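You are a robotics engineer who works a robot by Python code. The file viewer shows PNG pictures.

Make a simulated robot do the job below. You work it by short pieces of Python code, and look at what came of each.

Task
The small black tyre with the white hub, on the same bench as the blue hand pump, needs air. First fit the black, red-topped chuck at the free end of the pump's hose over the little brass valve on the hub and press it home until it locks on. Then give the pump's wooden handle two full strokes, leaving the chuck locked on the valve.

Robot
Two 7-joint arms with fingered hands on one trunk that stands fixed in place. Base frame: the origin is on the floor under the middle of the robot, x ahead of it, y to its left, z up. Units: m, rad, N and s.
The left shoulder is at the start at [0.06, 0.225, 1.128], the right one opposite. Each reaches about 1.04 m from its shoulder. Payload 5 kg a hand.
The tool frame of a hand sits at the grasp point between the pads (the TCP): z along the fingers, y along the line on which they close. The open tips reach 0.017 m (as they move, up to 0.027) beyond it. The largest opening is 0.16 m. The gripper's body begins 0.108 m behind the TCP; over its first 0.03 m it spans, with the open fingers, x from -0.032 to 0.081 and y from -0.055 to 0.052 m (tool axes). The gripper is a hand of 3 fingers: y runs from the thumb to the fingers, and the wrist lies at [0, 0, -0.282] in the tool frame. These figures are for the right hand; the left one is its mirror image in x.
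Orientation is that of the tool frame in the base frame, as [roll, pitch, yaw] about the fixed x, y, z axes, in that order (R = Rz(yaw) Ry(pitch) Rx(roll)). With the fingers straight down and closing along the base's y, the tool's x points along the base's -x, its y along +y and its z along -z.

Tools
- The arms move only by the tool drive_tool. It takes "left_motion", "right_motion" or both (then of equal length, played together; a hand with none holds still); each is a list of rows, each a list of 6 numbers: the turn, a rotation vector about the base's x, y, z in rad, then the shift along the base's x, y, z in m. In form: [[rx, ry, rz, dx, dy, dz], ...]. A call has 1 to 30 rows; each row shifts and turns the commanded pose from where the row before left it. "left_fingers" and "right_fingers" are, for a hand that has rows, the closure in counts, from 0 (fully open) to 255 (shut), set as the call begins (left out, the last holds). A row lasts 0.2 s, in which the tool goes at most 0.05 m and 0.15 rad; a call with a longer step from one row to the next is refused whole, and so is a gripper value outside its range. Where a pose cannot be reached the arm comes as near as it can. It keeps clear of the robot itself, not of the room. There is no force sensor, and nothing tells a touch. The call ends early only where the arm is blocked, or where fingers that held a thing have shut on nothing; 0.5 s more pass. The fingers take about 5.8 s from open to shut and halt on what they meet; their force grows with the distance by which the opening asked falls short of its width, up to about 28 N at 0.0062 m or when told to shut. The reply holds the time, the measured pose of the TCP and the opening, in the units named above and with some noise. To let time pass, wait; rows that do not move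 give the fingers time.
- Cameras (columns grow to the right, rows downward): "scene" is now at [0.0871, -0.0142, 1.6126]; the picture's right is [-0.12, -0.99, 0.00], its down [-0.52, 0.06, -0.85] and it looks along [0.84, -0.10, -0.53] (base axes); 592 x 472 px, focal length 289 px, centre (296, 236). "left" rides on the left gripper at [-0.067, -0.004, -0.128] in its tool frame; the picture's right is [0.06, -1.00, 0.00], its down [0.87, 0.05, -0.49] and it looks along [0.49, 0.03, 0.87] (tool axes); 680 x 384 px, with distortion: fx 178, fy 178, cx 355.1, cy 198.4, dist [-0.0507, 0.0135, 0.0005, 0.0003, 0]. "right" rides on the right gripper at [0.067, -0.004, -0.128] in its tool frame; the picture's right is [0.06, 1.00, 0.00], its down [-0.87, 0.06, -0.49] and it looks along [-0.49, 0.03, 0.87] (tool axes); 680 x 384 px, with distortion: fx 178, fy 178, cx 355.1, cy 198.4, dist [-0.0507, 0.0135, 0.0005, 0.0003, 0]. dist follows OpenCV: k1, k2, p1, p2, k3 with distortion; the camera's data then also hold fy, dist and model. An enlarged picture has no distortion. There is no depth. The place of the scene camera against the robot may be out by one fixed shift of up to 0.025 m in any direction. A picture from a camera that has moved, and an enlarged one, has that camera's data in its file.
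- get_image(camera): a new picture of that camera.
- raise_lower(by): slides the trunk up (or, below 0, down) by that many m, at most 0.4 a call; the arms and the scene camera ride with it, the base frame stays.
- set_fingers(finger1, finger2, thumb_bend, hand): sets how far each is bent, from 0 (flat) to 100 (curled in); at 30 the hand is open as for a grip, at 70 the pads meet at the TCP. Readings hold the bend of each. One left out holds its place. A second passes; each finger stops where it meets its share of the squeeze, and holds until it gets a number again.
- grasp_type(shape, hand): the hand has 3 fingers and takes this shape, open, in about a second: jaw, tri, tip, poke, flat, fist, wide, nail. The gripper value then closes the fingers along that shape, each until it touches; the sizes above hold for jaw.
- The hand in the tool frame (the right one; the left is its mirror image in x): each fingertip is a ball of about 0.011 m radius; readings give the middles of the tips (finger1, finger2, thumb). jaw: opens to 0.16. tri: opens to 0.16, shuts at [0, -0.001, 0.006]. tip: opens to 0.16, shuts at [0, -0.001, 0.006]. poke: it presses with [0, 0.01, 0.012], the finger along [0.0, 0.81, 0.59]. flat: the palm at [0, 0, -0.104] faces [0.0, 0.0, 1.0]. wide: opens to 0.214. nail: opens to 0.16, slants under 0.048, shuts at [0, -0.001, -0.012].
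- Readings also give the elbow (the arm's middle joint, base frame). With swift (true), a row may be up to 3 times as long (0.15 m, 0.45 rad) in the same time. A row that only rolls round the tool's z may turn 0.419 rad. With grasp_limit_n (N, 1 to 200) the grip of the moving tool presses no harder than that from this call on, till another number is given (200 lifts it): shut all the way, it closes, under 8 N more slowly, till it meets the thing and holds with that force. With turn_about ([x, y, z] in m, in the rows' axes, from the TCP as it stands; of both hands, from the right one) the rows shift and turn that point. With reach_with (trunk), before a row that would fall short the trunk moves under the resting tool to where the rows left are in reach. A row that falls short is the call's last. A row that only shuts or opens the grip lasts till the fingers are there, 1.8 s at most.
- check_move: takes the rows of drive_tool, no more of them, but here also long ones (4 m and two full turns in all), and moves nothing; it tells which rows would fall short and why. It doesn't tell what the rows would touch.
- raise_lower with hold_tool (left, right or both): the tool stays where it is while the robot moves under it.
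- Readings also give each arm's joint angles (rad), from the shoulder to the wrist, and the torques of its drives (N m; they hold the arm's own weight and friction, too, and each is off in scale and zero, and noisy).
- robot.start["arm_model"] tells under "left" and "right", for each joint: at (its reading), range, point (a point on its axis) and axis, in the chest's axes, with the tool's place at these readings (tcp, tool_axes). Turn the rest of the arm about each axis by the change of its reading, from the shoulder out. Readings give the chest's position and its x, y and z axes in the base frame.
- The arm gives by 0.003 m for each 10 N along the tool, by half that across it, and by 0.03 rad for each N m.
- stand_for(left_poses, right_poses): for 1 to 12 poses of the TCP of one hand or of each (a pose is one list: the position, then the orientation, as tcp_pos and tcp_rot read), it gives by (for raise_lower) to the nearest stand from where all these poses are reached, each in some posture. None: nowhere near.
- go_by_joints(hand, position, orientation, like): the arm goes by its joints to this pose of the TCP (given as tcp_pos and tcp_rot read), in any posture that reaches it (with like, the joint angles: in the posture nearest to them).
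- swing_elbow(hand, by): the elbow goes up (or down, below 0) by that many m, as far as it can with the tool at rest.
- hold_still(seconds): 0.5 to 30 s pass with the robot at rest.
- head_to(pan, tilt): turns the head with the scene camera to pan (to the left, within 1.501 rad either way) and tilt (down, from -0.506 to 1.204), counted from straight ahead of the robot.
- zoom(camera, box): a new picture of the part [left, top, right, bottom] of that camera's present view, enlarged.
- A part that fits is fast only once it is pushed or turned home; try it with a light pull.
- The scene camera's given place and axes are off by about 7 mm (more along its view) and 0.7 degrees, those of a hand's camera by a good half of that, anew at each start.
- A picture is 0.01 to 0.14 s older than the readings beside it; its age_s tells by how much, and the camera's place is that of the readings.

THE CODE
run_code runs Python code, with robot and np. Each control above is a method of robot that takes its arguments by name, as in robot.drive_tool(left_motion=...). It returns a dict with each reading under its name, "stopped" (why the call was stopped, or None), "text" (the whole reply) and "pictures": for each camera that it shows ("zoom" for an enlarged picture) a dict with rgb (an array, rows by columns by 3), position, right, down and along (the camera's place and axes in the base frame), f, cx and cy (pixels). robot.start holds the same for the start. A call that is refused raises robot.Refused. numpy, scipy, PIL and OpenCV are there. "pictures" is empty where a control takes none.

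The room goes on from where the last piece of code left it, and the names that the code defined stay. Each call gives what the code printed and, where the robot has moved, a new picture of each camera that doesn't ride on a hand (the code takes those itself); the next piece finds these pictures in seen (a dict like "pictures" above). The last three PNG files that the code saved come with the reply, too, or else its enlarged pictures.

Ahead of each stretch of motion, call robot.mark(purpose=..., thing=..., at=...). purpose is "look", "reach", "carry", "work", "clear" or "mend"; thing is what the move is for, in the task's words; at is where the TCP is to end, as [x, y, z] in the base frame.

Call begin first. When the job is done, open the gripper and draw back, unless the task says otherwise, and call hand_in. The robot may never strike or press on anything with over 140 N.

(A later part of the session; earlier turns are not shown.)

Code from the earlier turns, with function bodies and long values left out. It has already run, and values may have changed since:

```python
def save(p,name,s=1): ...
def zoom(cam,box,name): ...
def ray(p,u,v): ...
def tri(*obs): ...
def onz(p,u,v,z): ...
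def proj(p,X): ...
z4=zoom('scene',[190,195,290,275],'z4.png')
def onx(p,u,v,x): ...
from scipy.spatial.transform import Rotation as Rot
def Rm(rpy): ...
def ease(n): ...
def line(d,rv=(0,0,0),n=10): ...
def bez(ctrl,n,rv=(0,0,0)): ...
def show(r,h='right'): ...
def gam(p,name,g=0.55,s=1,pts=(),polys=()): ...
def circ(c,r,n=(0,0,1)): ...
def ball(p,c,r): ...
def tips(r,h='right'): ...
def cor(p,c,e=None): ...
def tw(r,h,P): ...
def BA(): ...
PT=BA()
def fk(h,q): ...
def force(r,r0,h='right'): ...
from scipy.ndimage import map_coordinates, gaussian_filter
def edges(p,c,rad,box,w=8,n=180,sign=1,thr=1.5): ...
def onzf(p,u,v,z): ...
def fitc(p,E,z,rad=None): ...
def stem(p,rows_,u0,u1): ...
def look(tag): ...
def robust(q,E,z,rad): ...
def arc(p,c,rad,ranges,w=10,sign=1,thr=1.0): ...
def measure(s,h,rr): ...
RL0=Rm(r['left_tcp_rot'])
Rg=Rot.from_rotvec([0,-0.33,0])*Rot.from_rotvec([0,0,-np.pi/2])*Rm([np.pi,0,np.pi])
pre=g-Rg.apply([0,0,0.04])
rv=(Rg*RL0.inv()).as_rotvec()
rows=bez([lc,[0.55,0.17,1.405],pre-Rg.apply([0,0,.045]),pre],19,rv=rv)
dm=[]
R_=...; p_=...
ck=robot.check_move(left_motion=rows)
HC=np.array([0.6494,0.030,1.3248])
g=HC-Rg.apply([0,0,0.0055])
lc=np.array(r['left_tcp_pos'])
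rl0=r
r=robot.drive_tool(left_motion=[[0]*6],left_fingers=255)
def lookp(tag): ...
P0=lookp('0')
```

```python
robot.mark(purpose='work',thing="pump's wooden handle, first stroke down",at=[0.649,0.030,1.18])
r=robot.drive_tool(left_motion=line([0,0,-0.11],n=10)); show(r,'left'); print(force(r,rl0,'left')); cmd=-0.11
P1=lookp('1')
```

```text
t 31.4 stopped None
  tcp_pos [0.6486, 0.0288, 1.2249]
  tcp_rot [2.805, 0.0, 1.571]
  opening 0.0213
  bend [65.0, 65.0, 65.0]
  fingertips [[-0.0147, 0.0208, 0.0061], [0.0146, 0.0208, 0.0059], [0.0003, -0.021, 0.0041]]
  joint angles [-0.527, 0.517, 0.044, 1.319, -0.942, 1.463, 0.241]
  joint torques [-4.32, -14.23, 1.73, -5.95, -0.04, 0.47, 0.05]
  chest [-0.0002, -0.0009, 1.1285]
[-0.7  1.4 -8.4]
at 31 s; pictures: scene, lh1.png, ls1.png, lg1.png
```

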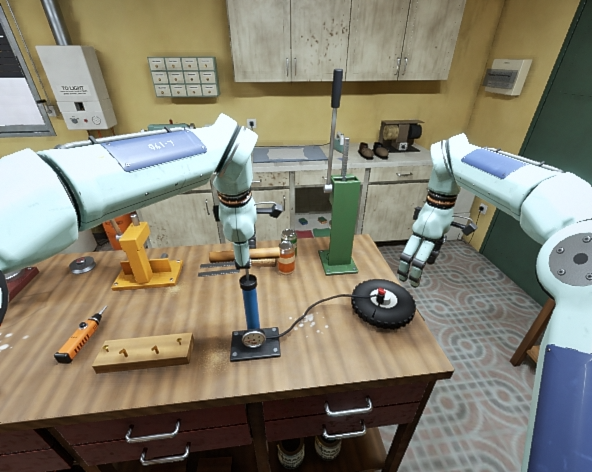

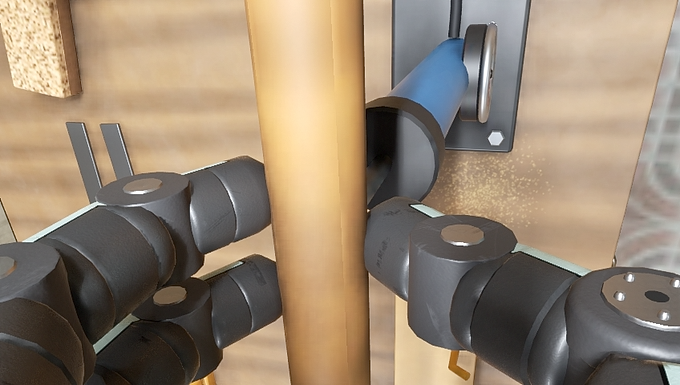

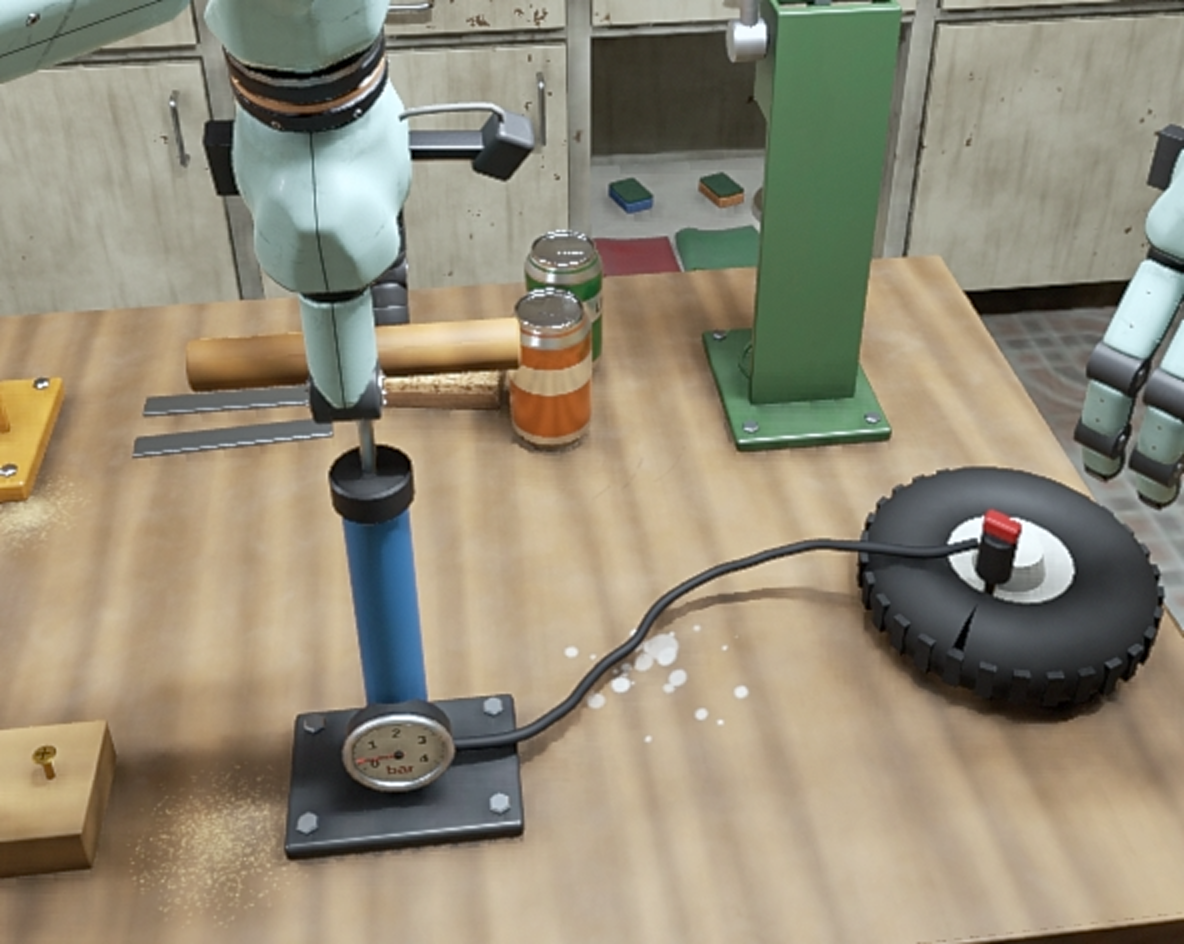

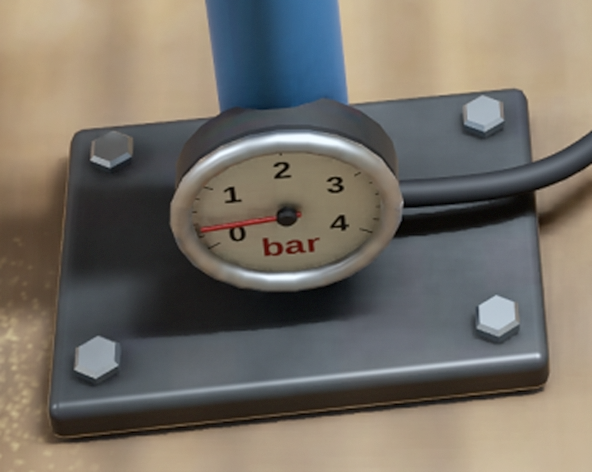

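```python
z0=1.3296
def lag(): return r['left_tcp_pos'][2]-(z0+cmd)
l0=lag();print(l0)
for st_ in (0.03,0.022):
    r=robot.drive_tool(left_motion=line([0,0,-st_],n=4)); cmd-=st_
    print(r['stopped'],r['left_tcp_pos'],'travel',z0-r['left_tcp_pos'][2],'lag',lag(),force(r,rl0,'left'))
    if r['stopped'] or lag()-l0>0.004: break
show(r,'left')
P2=lookp('2')
zb_=robot.zoom(camera='scene',box=[200,240,300,320])['pictures']['zoom'];gam(zb_,'zb.png',g=.7)
```

```text
0.0053000000000003045
None [0.6493, 0.0291, 1.1975] travel 0.13209999999999988 lag 0.007900000000000018 [ -3.4   0.5 -10.5]
None [0.647, 0.0295, 1.1773] travel 0.15229999999999988 lag 0.009700000000000042 [ -4.3   0.9 -12.3]
t 33.6 stopped None
  tcp_pos [0.647, 0.0295, 1.1773]
  tcp_rot [2.799, 0.001, 1.569]
  opening 0.0213
  bend [65.0, 65.0, 65.0]
  fingertips [[-0.0147, 0.0208, 0.0061], [0.0146, 0.0208, 0.0059], [0.0003, -0.021, 0.0041]]
  joint angles [-0.473, 0.518, 0.089, 1.45, -0.942, 1.311, 0.363]
  joint torques [-4.5, -11.75, 1.94, -3.11, 0.85, 1.34, 0.05]
  chest [-0.0003, -0.0008, 1.1289]
at 34 s; pictures: scene, ls2.png, lg2.png, zb.png
```

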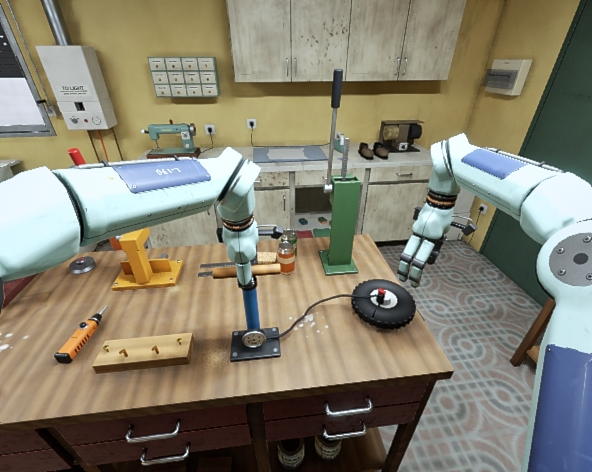

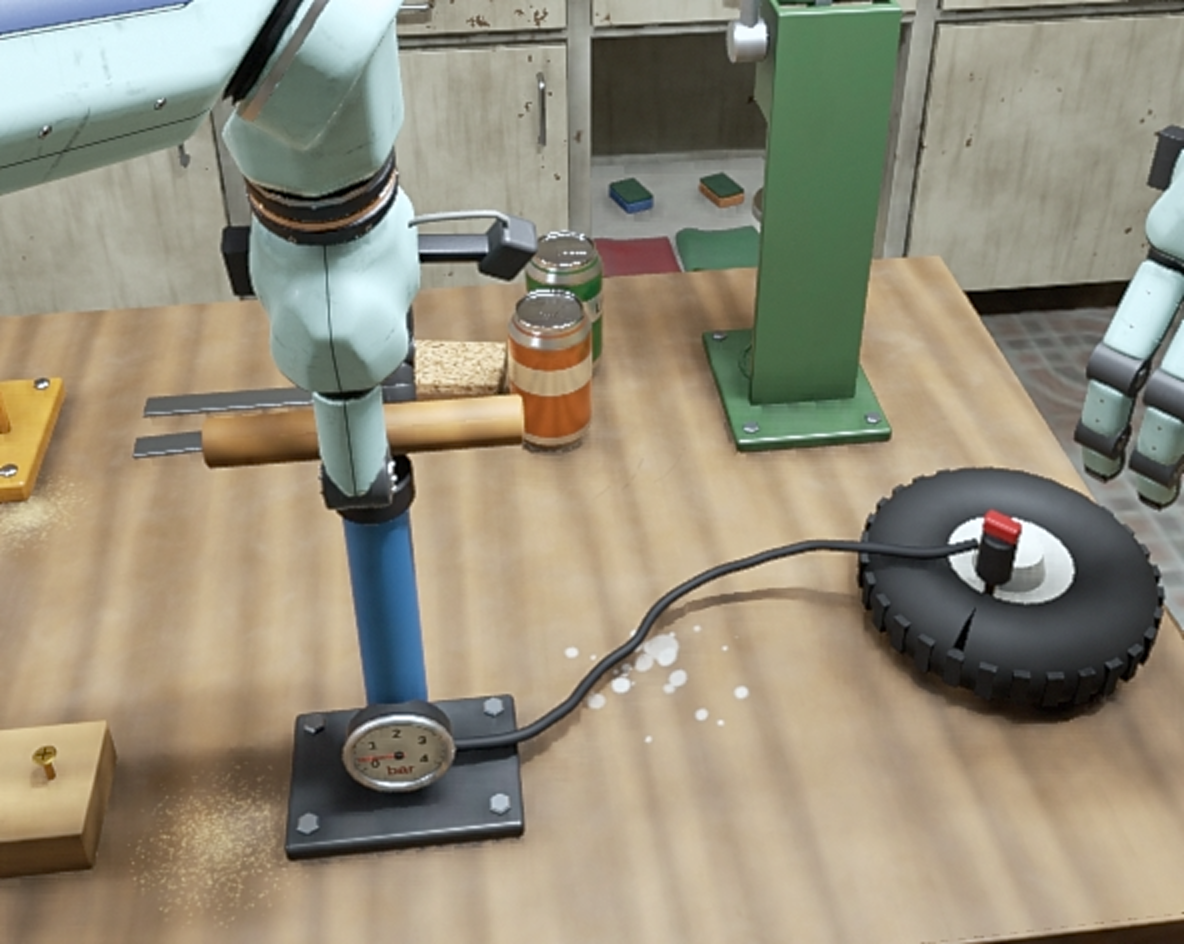

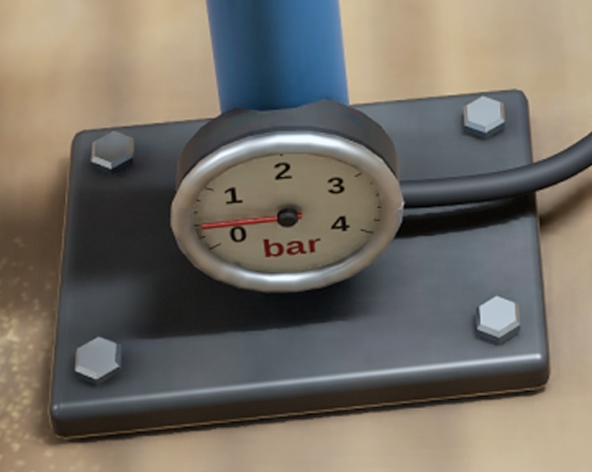

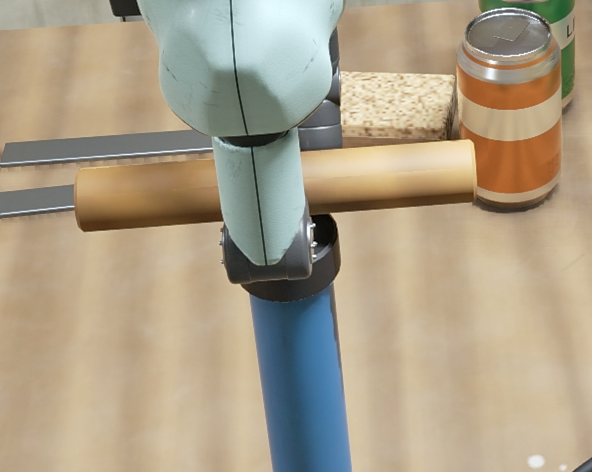

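```python
def handle_z(p,guess):
    q=cor(p,'s');a=np.asarray(p['rgb'],float);gq=gaussian_filter(a.mean(2),.7);out=[]
    for y in list(np.arange(.075,.104,.003))+list(np.arange(-.03,-.005,.003)):
        zz=np.arange(guess-.028,guess-.002,.0001);uv=np.array([proj(q,[HC[0],y,z]) for z in zz])
        gr=np.gradient(map_coordinates(gq,[uv[:,1],uv[:,0]],order=3,mode='nearest'));z=zz[gr.argmin()]
        el=np.arctan2(q['position'][2]-z,HC[0]-q['position'][0]);out.append(z+.013/np.cos(el))
    return round(float(np.median(out)),4)
print('start',handle_z(z4,1.325),'gripped',handle_z(P0[1],1.325),'mid',handle_z(P1[1],1.22),'now',handle_z(zb_,1.173))
r=robot.drive_tool(left_motion=line([0,0,-0.012],n=3)); cmd-=0.012
print(r['stopped'],r['left_tcp_pos'],'travel',z0-r['left_tcp_pos'][2],'lag',lag(),force(r,rl0,'left'));show(r,'left')
P3=lookp('3')
zb2=robot.zoom(camera='scene',box=[200,240,300,320])['pictures']['zoom'];gam(zb2,'zb.png',g=.7);print(handle_z(zb2,1.17))
R3=robot.get_image(camera='right')['pictures']['right'];print(proj(cor(R3,'r'),PT['rod']));save(R3,'r3.png',2)
gam(P3[0],'lh3.png',g=.6,s=2)
```

```text
start 1.325 gripped 1.3255 mid 1.2241 now 1.1759
None [0.6442, 0.0299, 1.1632] travel 0.16639999999999988 lag 0.007600000000000051 [  6.6  -2.3 -11.3]
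t 34.6 stopped None
  tcp_pos [0.6442, 0.0299, 1.1632]
  tcp_rot [2.832, 0.001, 1.57]
  opening 0.0137
  bend [73.0, 73.0, 68.0]
  fingertips [[-0.0141, 0.0058, 0.0011], [0.0149, 0.0051, 0.0014], [-0.0004, -0.0059, -0.0023]]
  joint angles [-0.463, 0.534, 0.089, 1.461, -0.927, 1.309, 0.36]
  joint torques [-4.27, -11.96, 1.86, -7.09, -0.59, -1.37, 0.02]
  chest [-0.0008, -0.0001, 1.1295]
1.1842
[549.2612444  343.20797228]
at 35 s; pictures: scene, zb.png, r3.png, lh3.png
```

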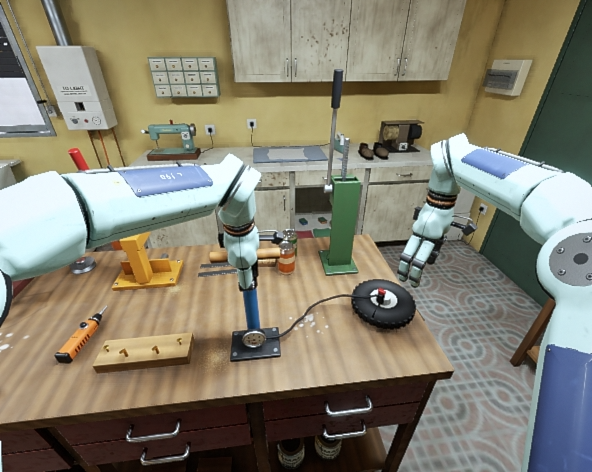

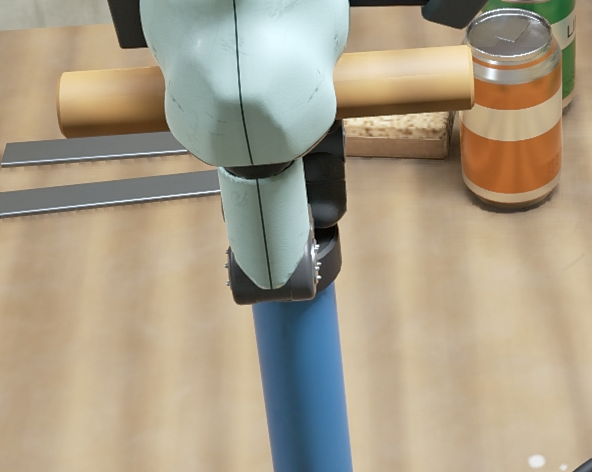

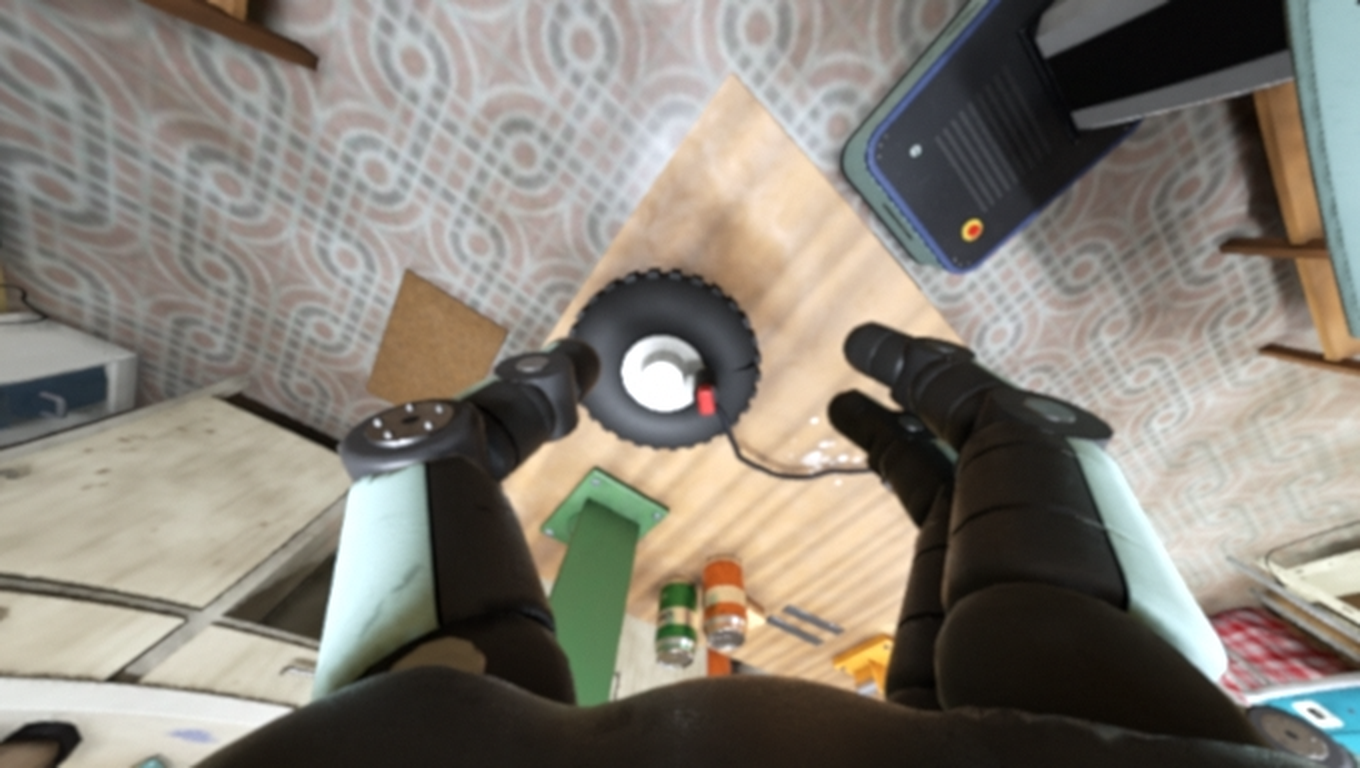

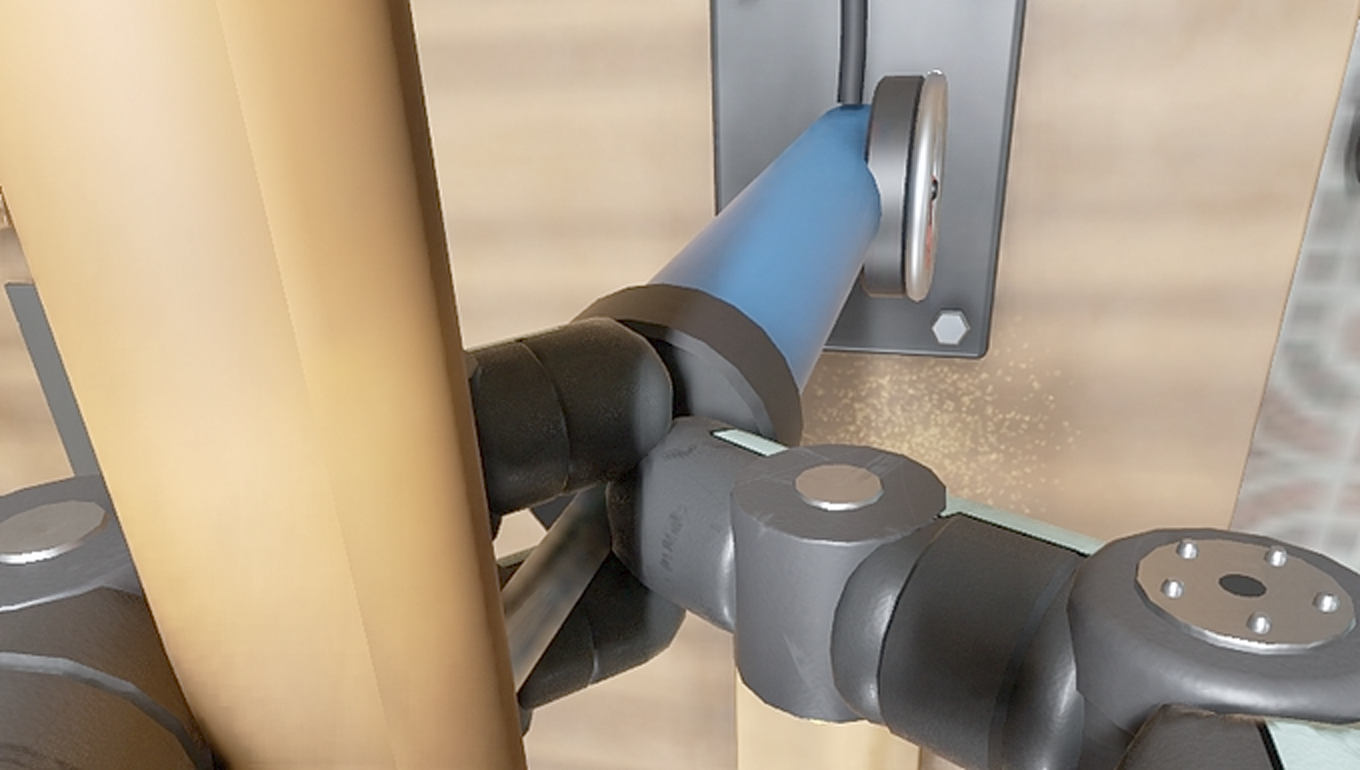

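```python
print('handle now',handle_z(zb2,1.222))
def needle(p):
    a=np.asarray(p['rgb'],float);red=a[...,0]-(a[...,1]+a[...,2])/2
    q=cor(p,'s');g_=gaussian_filter(a.mean(2),3)[195:240,270:305];cy,cx=np.unravel_index(g_.argmin(),g_.shape);cx+=270;cy+=195
    us=np.arange(cx-80,cx-18);vs=[]
    for u in us:
        col=gaussian_filter(red[cy-30:cy+(24 if u<cx-30 else 14),u],1);w=np.clip(col-(col.max()+np.median(col))/2,0,None);vs.append(cy-30+(w*np.arange(len(w))).sum()/w.sum())
    return round(float(np.degrees(np.arctan(np.polyfit(us,vs,1)[0]))),2)
print('needle',[needle(P[2]) for P in(P0,P1,P2,P3)])
t=0.1
lcmd=np.array([0.6487,0.0299,z0+cmd-0.0005])
top=np.array([0.6494+0.091*np.sin(t),0.030,1.325-0.091*np.cos(t)+0.010])
rows=[[0]*6]*2+bez([lcmd,[lcmd[0],lcmd[1],1.2],top],12,rv=(0,0.33-t,0))
ck=robot.check_move(left_motion=rows+[[0,0,0,0,0,-.19]]);print(ck['text'])
if ck['text'].startswith('every'):
    robot.mark(purpose='mend',thing="pump's wooden handle, let up under the palm",at=list(top))
    r=robot.drive_tool(left_motion=[[0,0,0,0,0,0.001]]*2+bez([lcmd+[0,0,.002],[lcmd[0],lcmd[1],1.2],top],14,rv=(0,0.33-t,0)),left_fingers=100);show(r,'left');rl2=r
    P4=lookp('4');print('handle',handle_z(P4[1],1.325),'needle',needle(P4[2]))
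    L2=robot.get_image(camera='left')['pictures']['left'];save(L2,'l2.png',2)
```

```text
handle now 1.2133
needle [-14.67, -9.18, -6.23, -6.15]
every row is in reach
left fingertips at the last pose, as now bent (base frame): [[0.664, 0.015, 1.055], [0.663, 0.045, 1.055], [0.651, 0.03, 1.056]]
t 40.1 stopped None
  tcp_pos [0.6578, 0.0292, 1.2439]
  tcp_rot [3.042, 0.004, 1.571]
  opening 0.0973
  bend [46.0, 46.0, 46.0]
  fingertips [[-0.0146, 0.059, 0.0068], [0.015, 0.0583, 0.007], [-0.0001, -0.0612, 0.0044]]
  joint angles [-0.506, 0.74, 0.01, 0.841, -1.026, 2.012, -0.183]
  joint torques [-8.41, -22.83, 2.68, -9.37, -0.01, -0.26, 0.06]
  chest [0.0003, 0.0001, 1.1273]
handle 1.3256 needle -5.51
at 40 s; pictures: scene, ls4.png, lg4.png, l2.png
```

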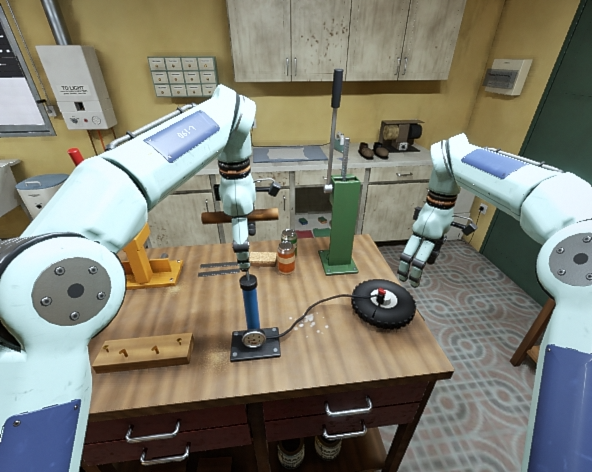

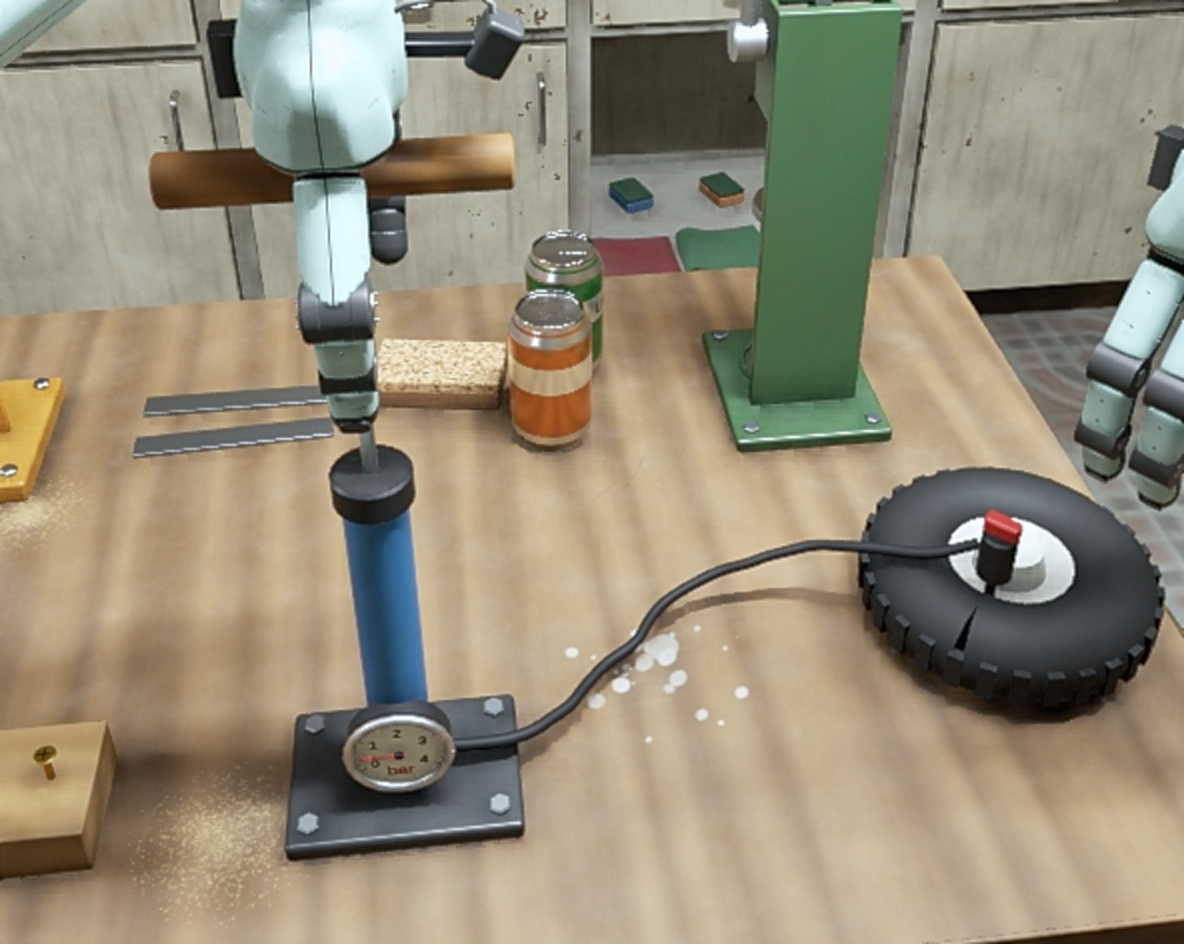

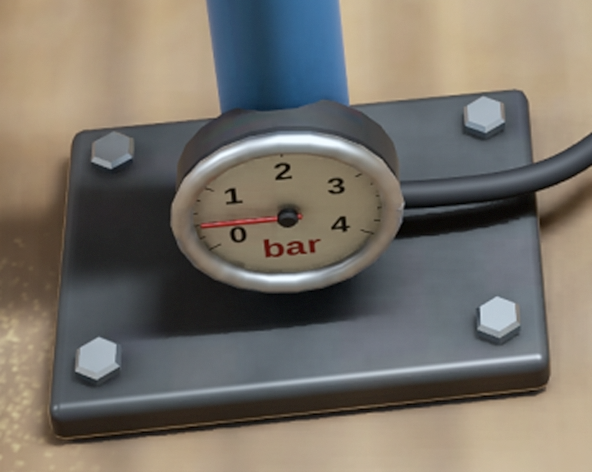

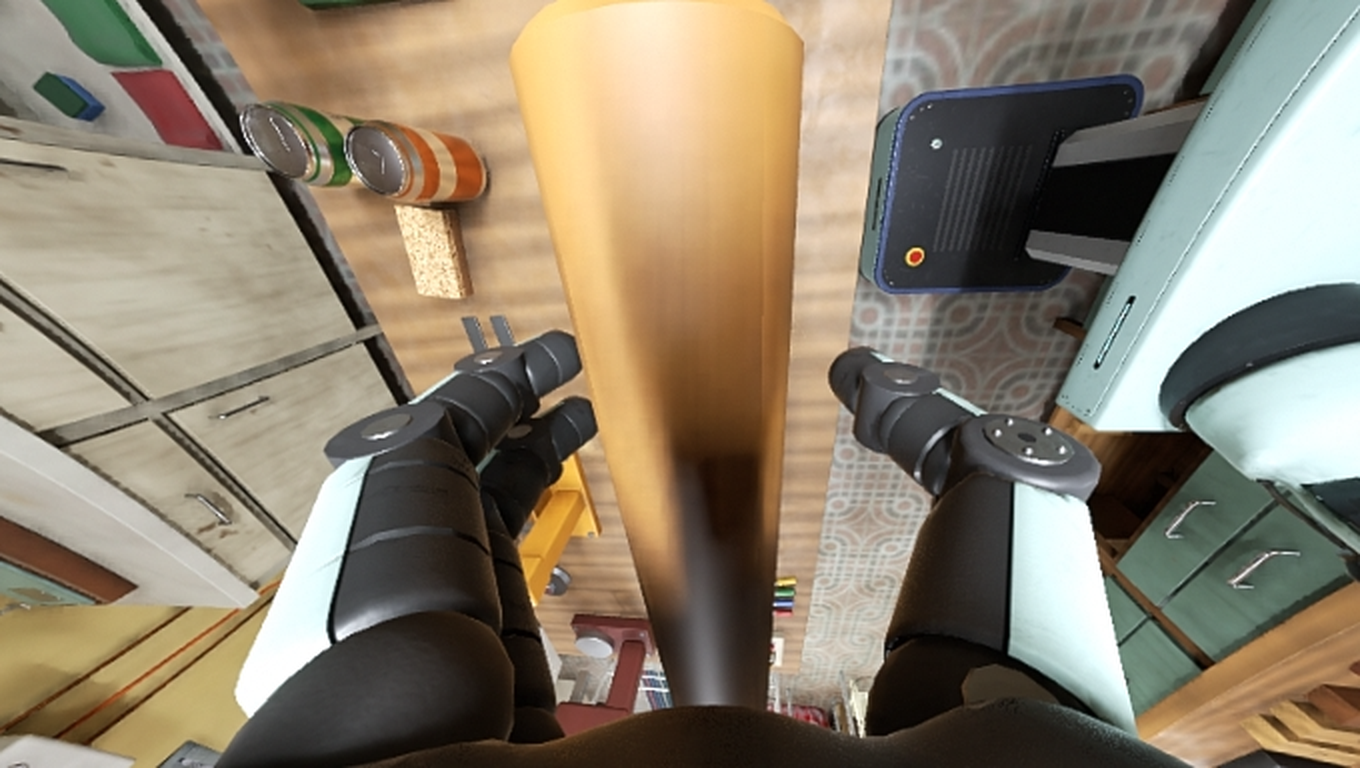

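```python
robot.mark(purpose='work',thing="pump's wooden handle, second stroke down",at=[0.658,0.030,1.08])
z0=r['left_tcp_pos'][2];cmd=-0.177
r=robot.drive_tool(left_motion=line([0,0,cmd],n=14)+[[0]*6]);show(r,'left');print('lag',lag(),force(r,rl2,'left'))
P5=lookp('5');zb3=robot.zoom(camera='scene',box=[200,240,300,320])['pictures']['zoom'];gam(zb3,'zb.png',g=.7)
print('handle',handle_z(zb3,1.173),'needle',needle(P5[2]))
```

```text
t 43.2 stopped None
  tcp_pos [0.6576, 0.029, 1.0759]
  tcp_rot [3.04, 0.004, 1.571]
  opening 0.0974
  bend [46.0, 46.0, 46.0]
  fingertips [[-0.0146, 0.059, 0.0068], [0.015, 0.0583, 0.007], [-0.0001, -0.0612, 0.0044]]
  joint angles [-0.389, 0.723, 0.068, 1.325, -0.836, 1.403, 0.208]
  joint torques [-5.06, -13.88, 0.88, -3.46, -0.1, 0.18, 0.09]
  chest [-0.0013, -0.0003, 1.129]
lag 0.009000000000000119 [ -1.    0.5 -15.2]
handle 1.176 needle 3.08
at 43 s; pictures: scene, ls5.png, lg5.png, zb.png
```

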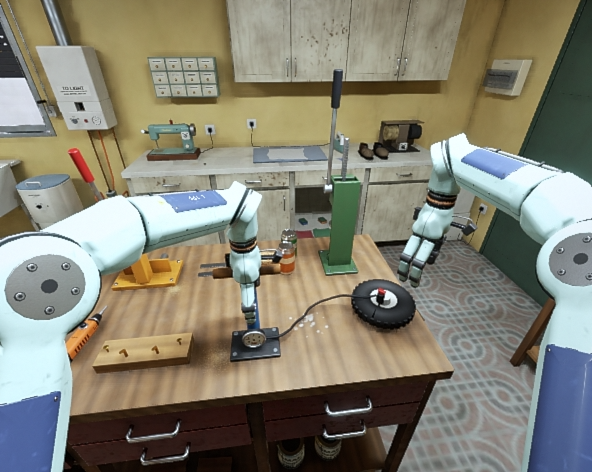

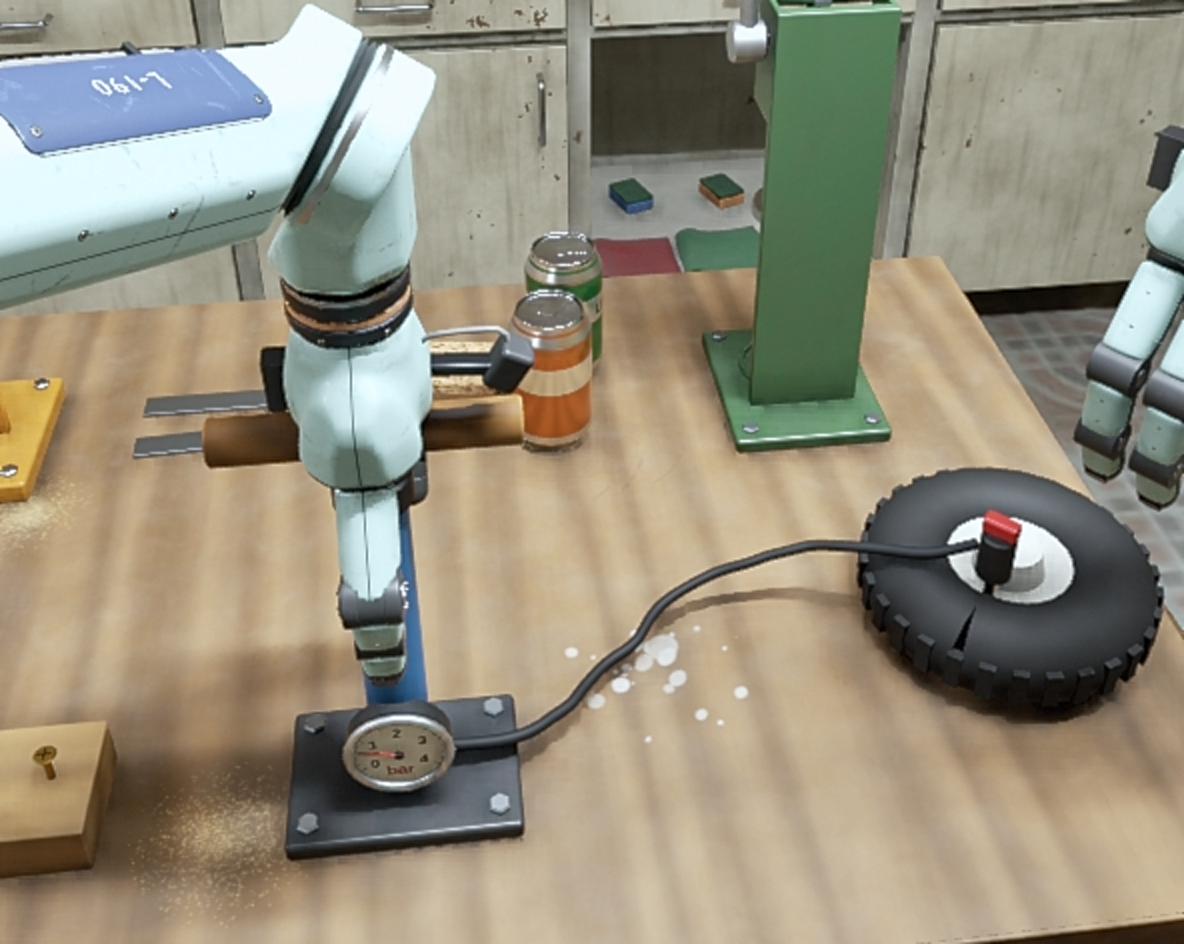

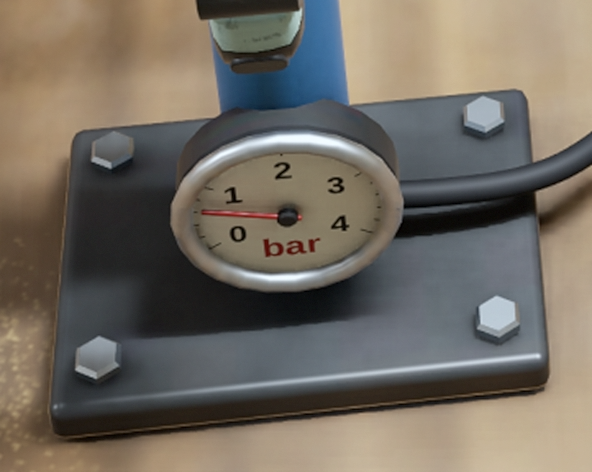

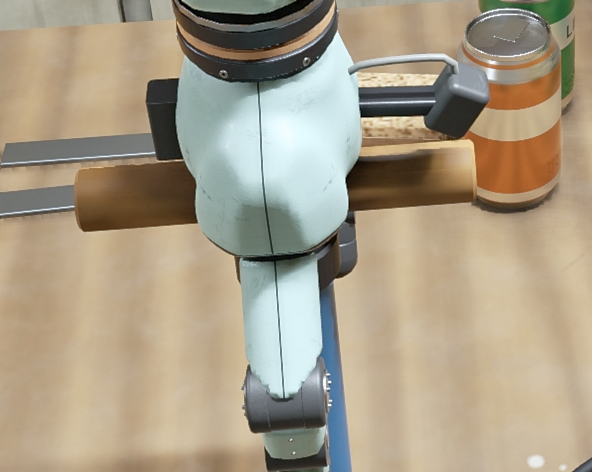

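```python
r=robot.drive_tool(left_motion=line([0,0,-0.007],n=3));cmd-=0.007;show(r,'left');print('lag',lag(),force(r,rl2,'left'))
zb4=robot.zoom(camera='scene',box=[200,240,300,320])['pictures']['zoom'];gam(zb4,'zb.png',g=.7)
ga=robot.zoom(camera='scene',box=[225,318,285,366])['pictures']['zoom']
print('handle',handle_z(zb4,1.173),'needle',needle(ga))
```

```text
t 44.2 stopped None
  tcp_pos [0.6577, 0.0279, 1.0768]
  tcp_rot [3.043, 0.011, 1.571]
  opening 0.0974
  bend [46.0, 46.0, 46.0]
  fingertips [[-0.0146, 0.059, 0.0068], [0.015, 0.0583, 0.007], [-0.0001, -0.0612, 0.0044]]
  joint angles [-0.386, 0.726, 0.072, 1.323, -0.829, 1.403, 0.204]
  joint torques [-2.59, -6.2, 0.02, 1.62, 0.3, 0.61, 0.0]
  chest [-0.0013, -0.0001, 1.1285]
lag 0.016899999999999915 [ -2.5   0.1 -27.9]
handle 1.1759 needle 2.82
at 44 s; pictures: scene, zb.png
```

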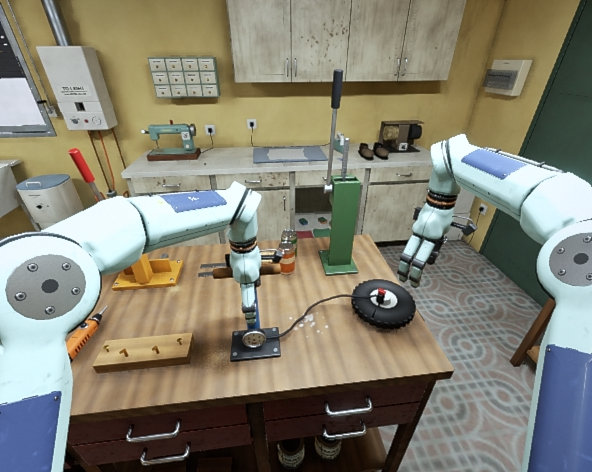

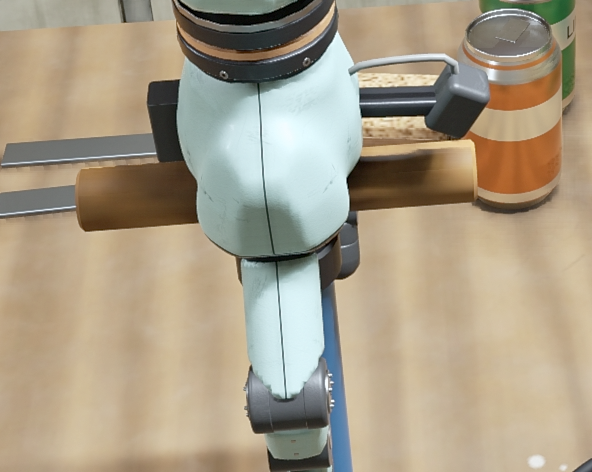

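```python
top=np.array([0.658,0.0295,1.26])
up=line([0,0,1.26-(z0+cmd)],n=13)
end=np.array([0.57,0.23,1.37])
away=bez([top,[0.655,0.04,1.33],[0.64,0.16,1.37],end],11,rv=(0,-0.22,0))
ck=robot.check_move(left_motion=up+away);print(ck['text'])
if ck['text'].startswith('every'):
    robot.mark(purpose='work',thing="pump's wooden handle, second stroke up",at=list(top))
    r=robot.drive_tool(left_motion=up,left_fingers=0);show(r,'left')
    if not r['stopped']:
        robot.mark(purpose='clear',thing="pump's wooden handle",at=list(end))
        r=robot.drive_tool(left_motion=away);show(r,'left')
P6=lookp('6');print('handle',handle_z(P6[1],1.325),'needle',needle(P6[2]))
zt4=robot.zoom(camera='scene',box=[335,255,425,327])['pictures']['zoom'];gam(zt4,'zt4.png',g=.7,s=2)
```

```text
every row is in reach
left fingertips at the last pose, as now bent (base frame): [[0.628, 0.216, 1.384], [0.628, 0.246, 1.383], [0.513, 0.23, 1.348]]
t 47.3 stopped None
  tcp_pos [0.6577, 0.0322, 1.2606]
  tcp_rot [3.043, 0.004, 1.572]
  opening 0.1599
  bend [30.0, 30.0, 29.0]
  fingertips [[-0.0148, 0.0898, 0.0065], [0.0152, 0.0911, 0.0056], [-0.0005, -0.092, 0.0052]]
  joint angles [-0.522, 0.757, -0.016, 0.766, -1.056, 2.093, -0.251]
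  joint torques [-9.0, -21.95, 1.89, -9.54, -0.16, -0.08, 0.0]
  chest [-0.0003, 0.0009, 1.128]
t 49.9 stopped None
  tcp_pos [0.5698, 0.2312, 1.3724]
  tcp_rot [2.822, 0.002, 1.57]
  opening 0.1599
  bend [30.0, 30.0, 29.0]
  fingertips [[-0.0148, 0.0898, 0.0065], [0.0152, 0.0911, 0.0056], [-0.0005, -0.092, 0.0052]]
  joint angles [-0.426, 0.182, -0.058, 1.23, -1.011, 1.868, -0.307]
  joint torques [-5.69, -10.75, 3.11, -9.78, -0.23, -0.42, 0.01]
  chest [-0.0002, 0.0009, 1.128]
handle 1.3255 needle 3.12
at 50 s; pictures: scene, ls6.png, lg6.png, zt4.png
```

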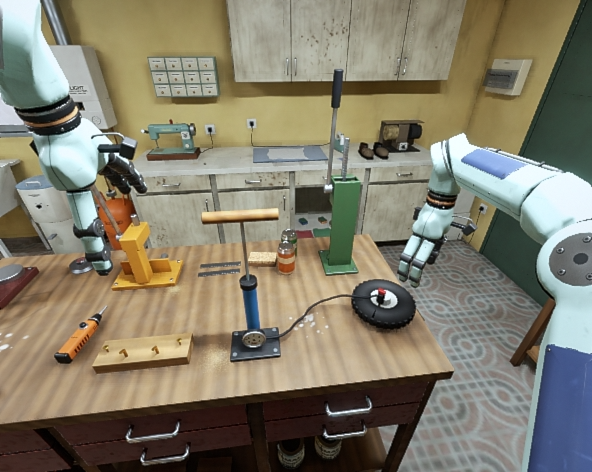

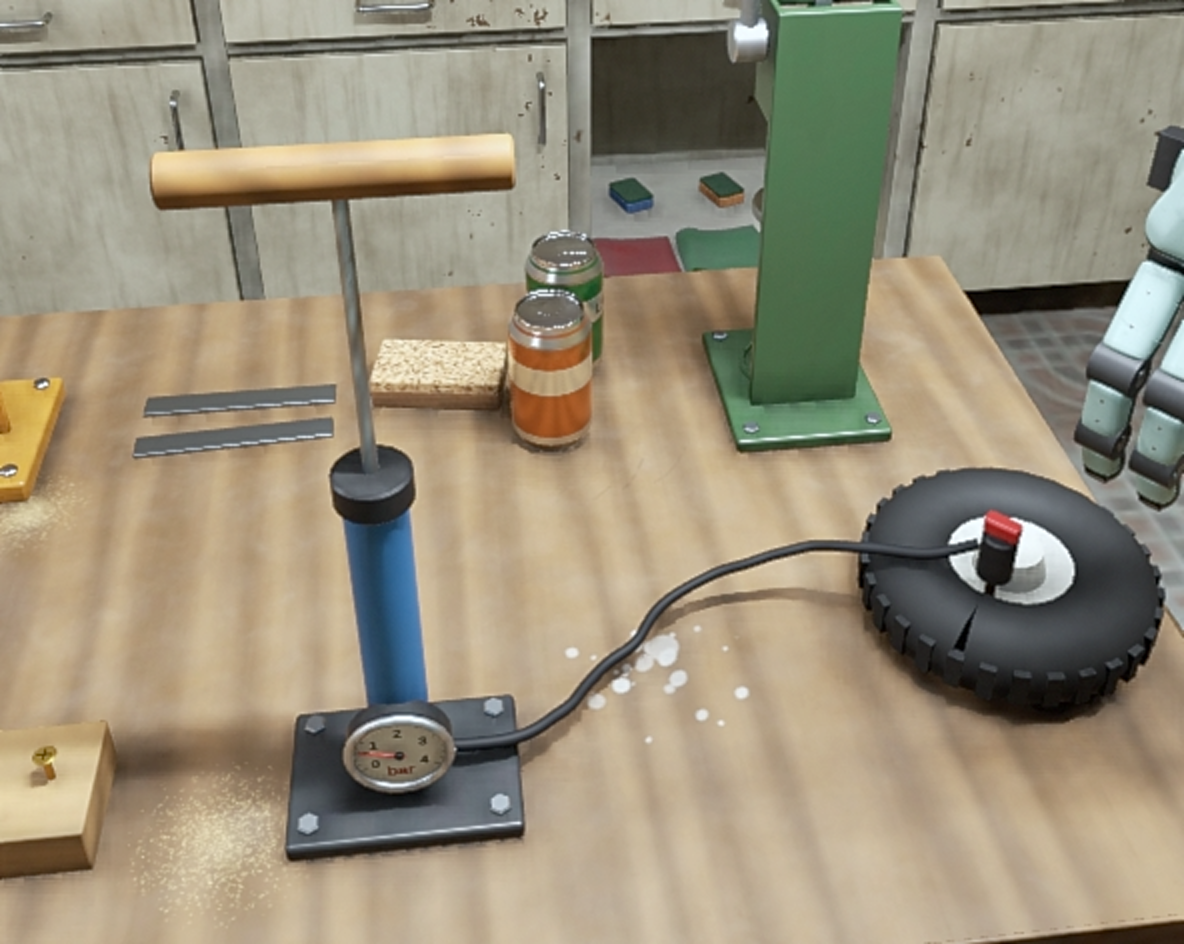

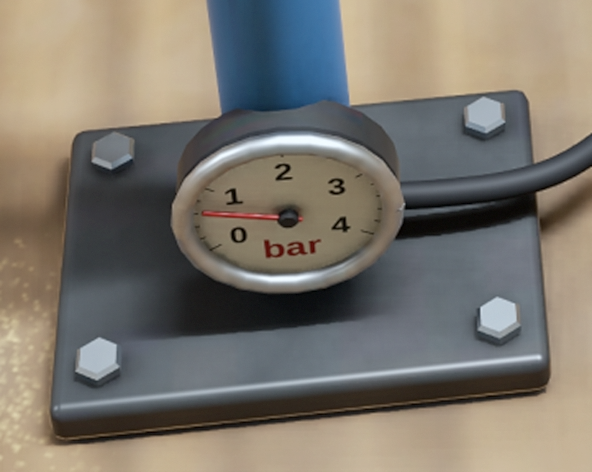

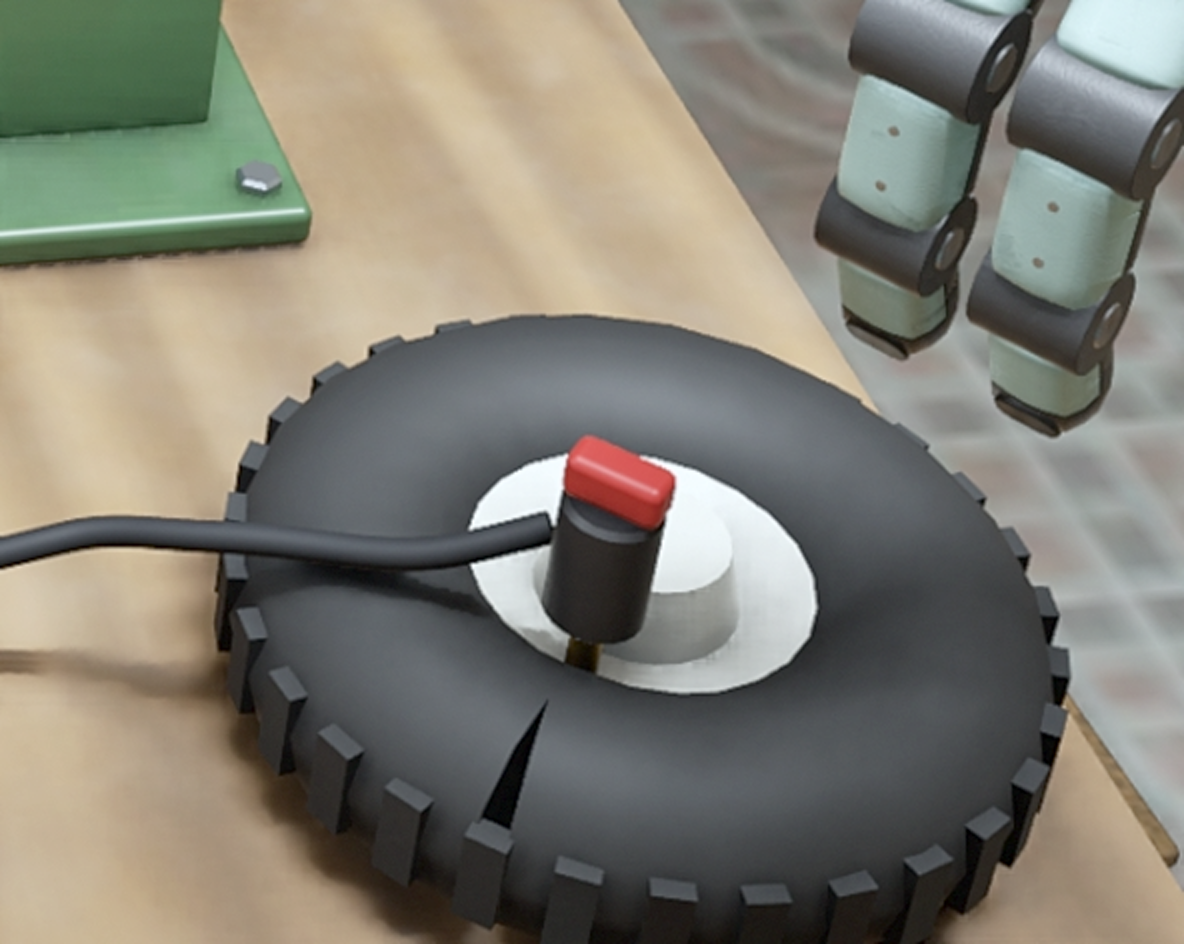

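Request:
hand_in()

```text
Handed in.
```

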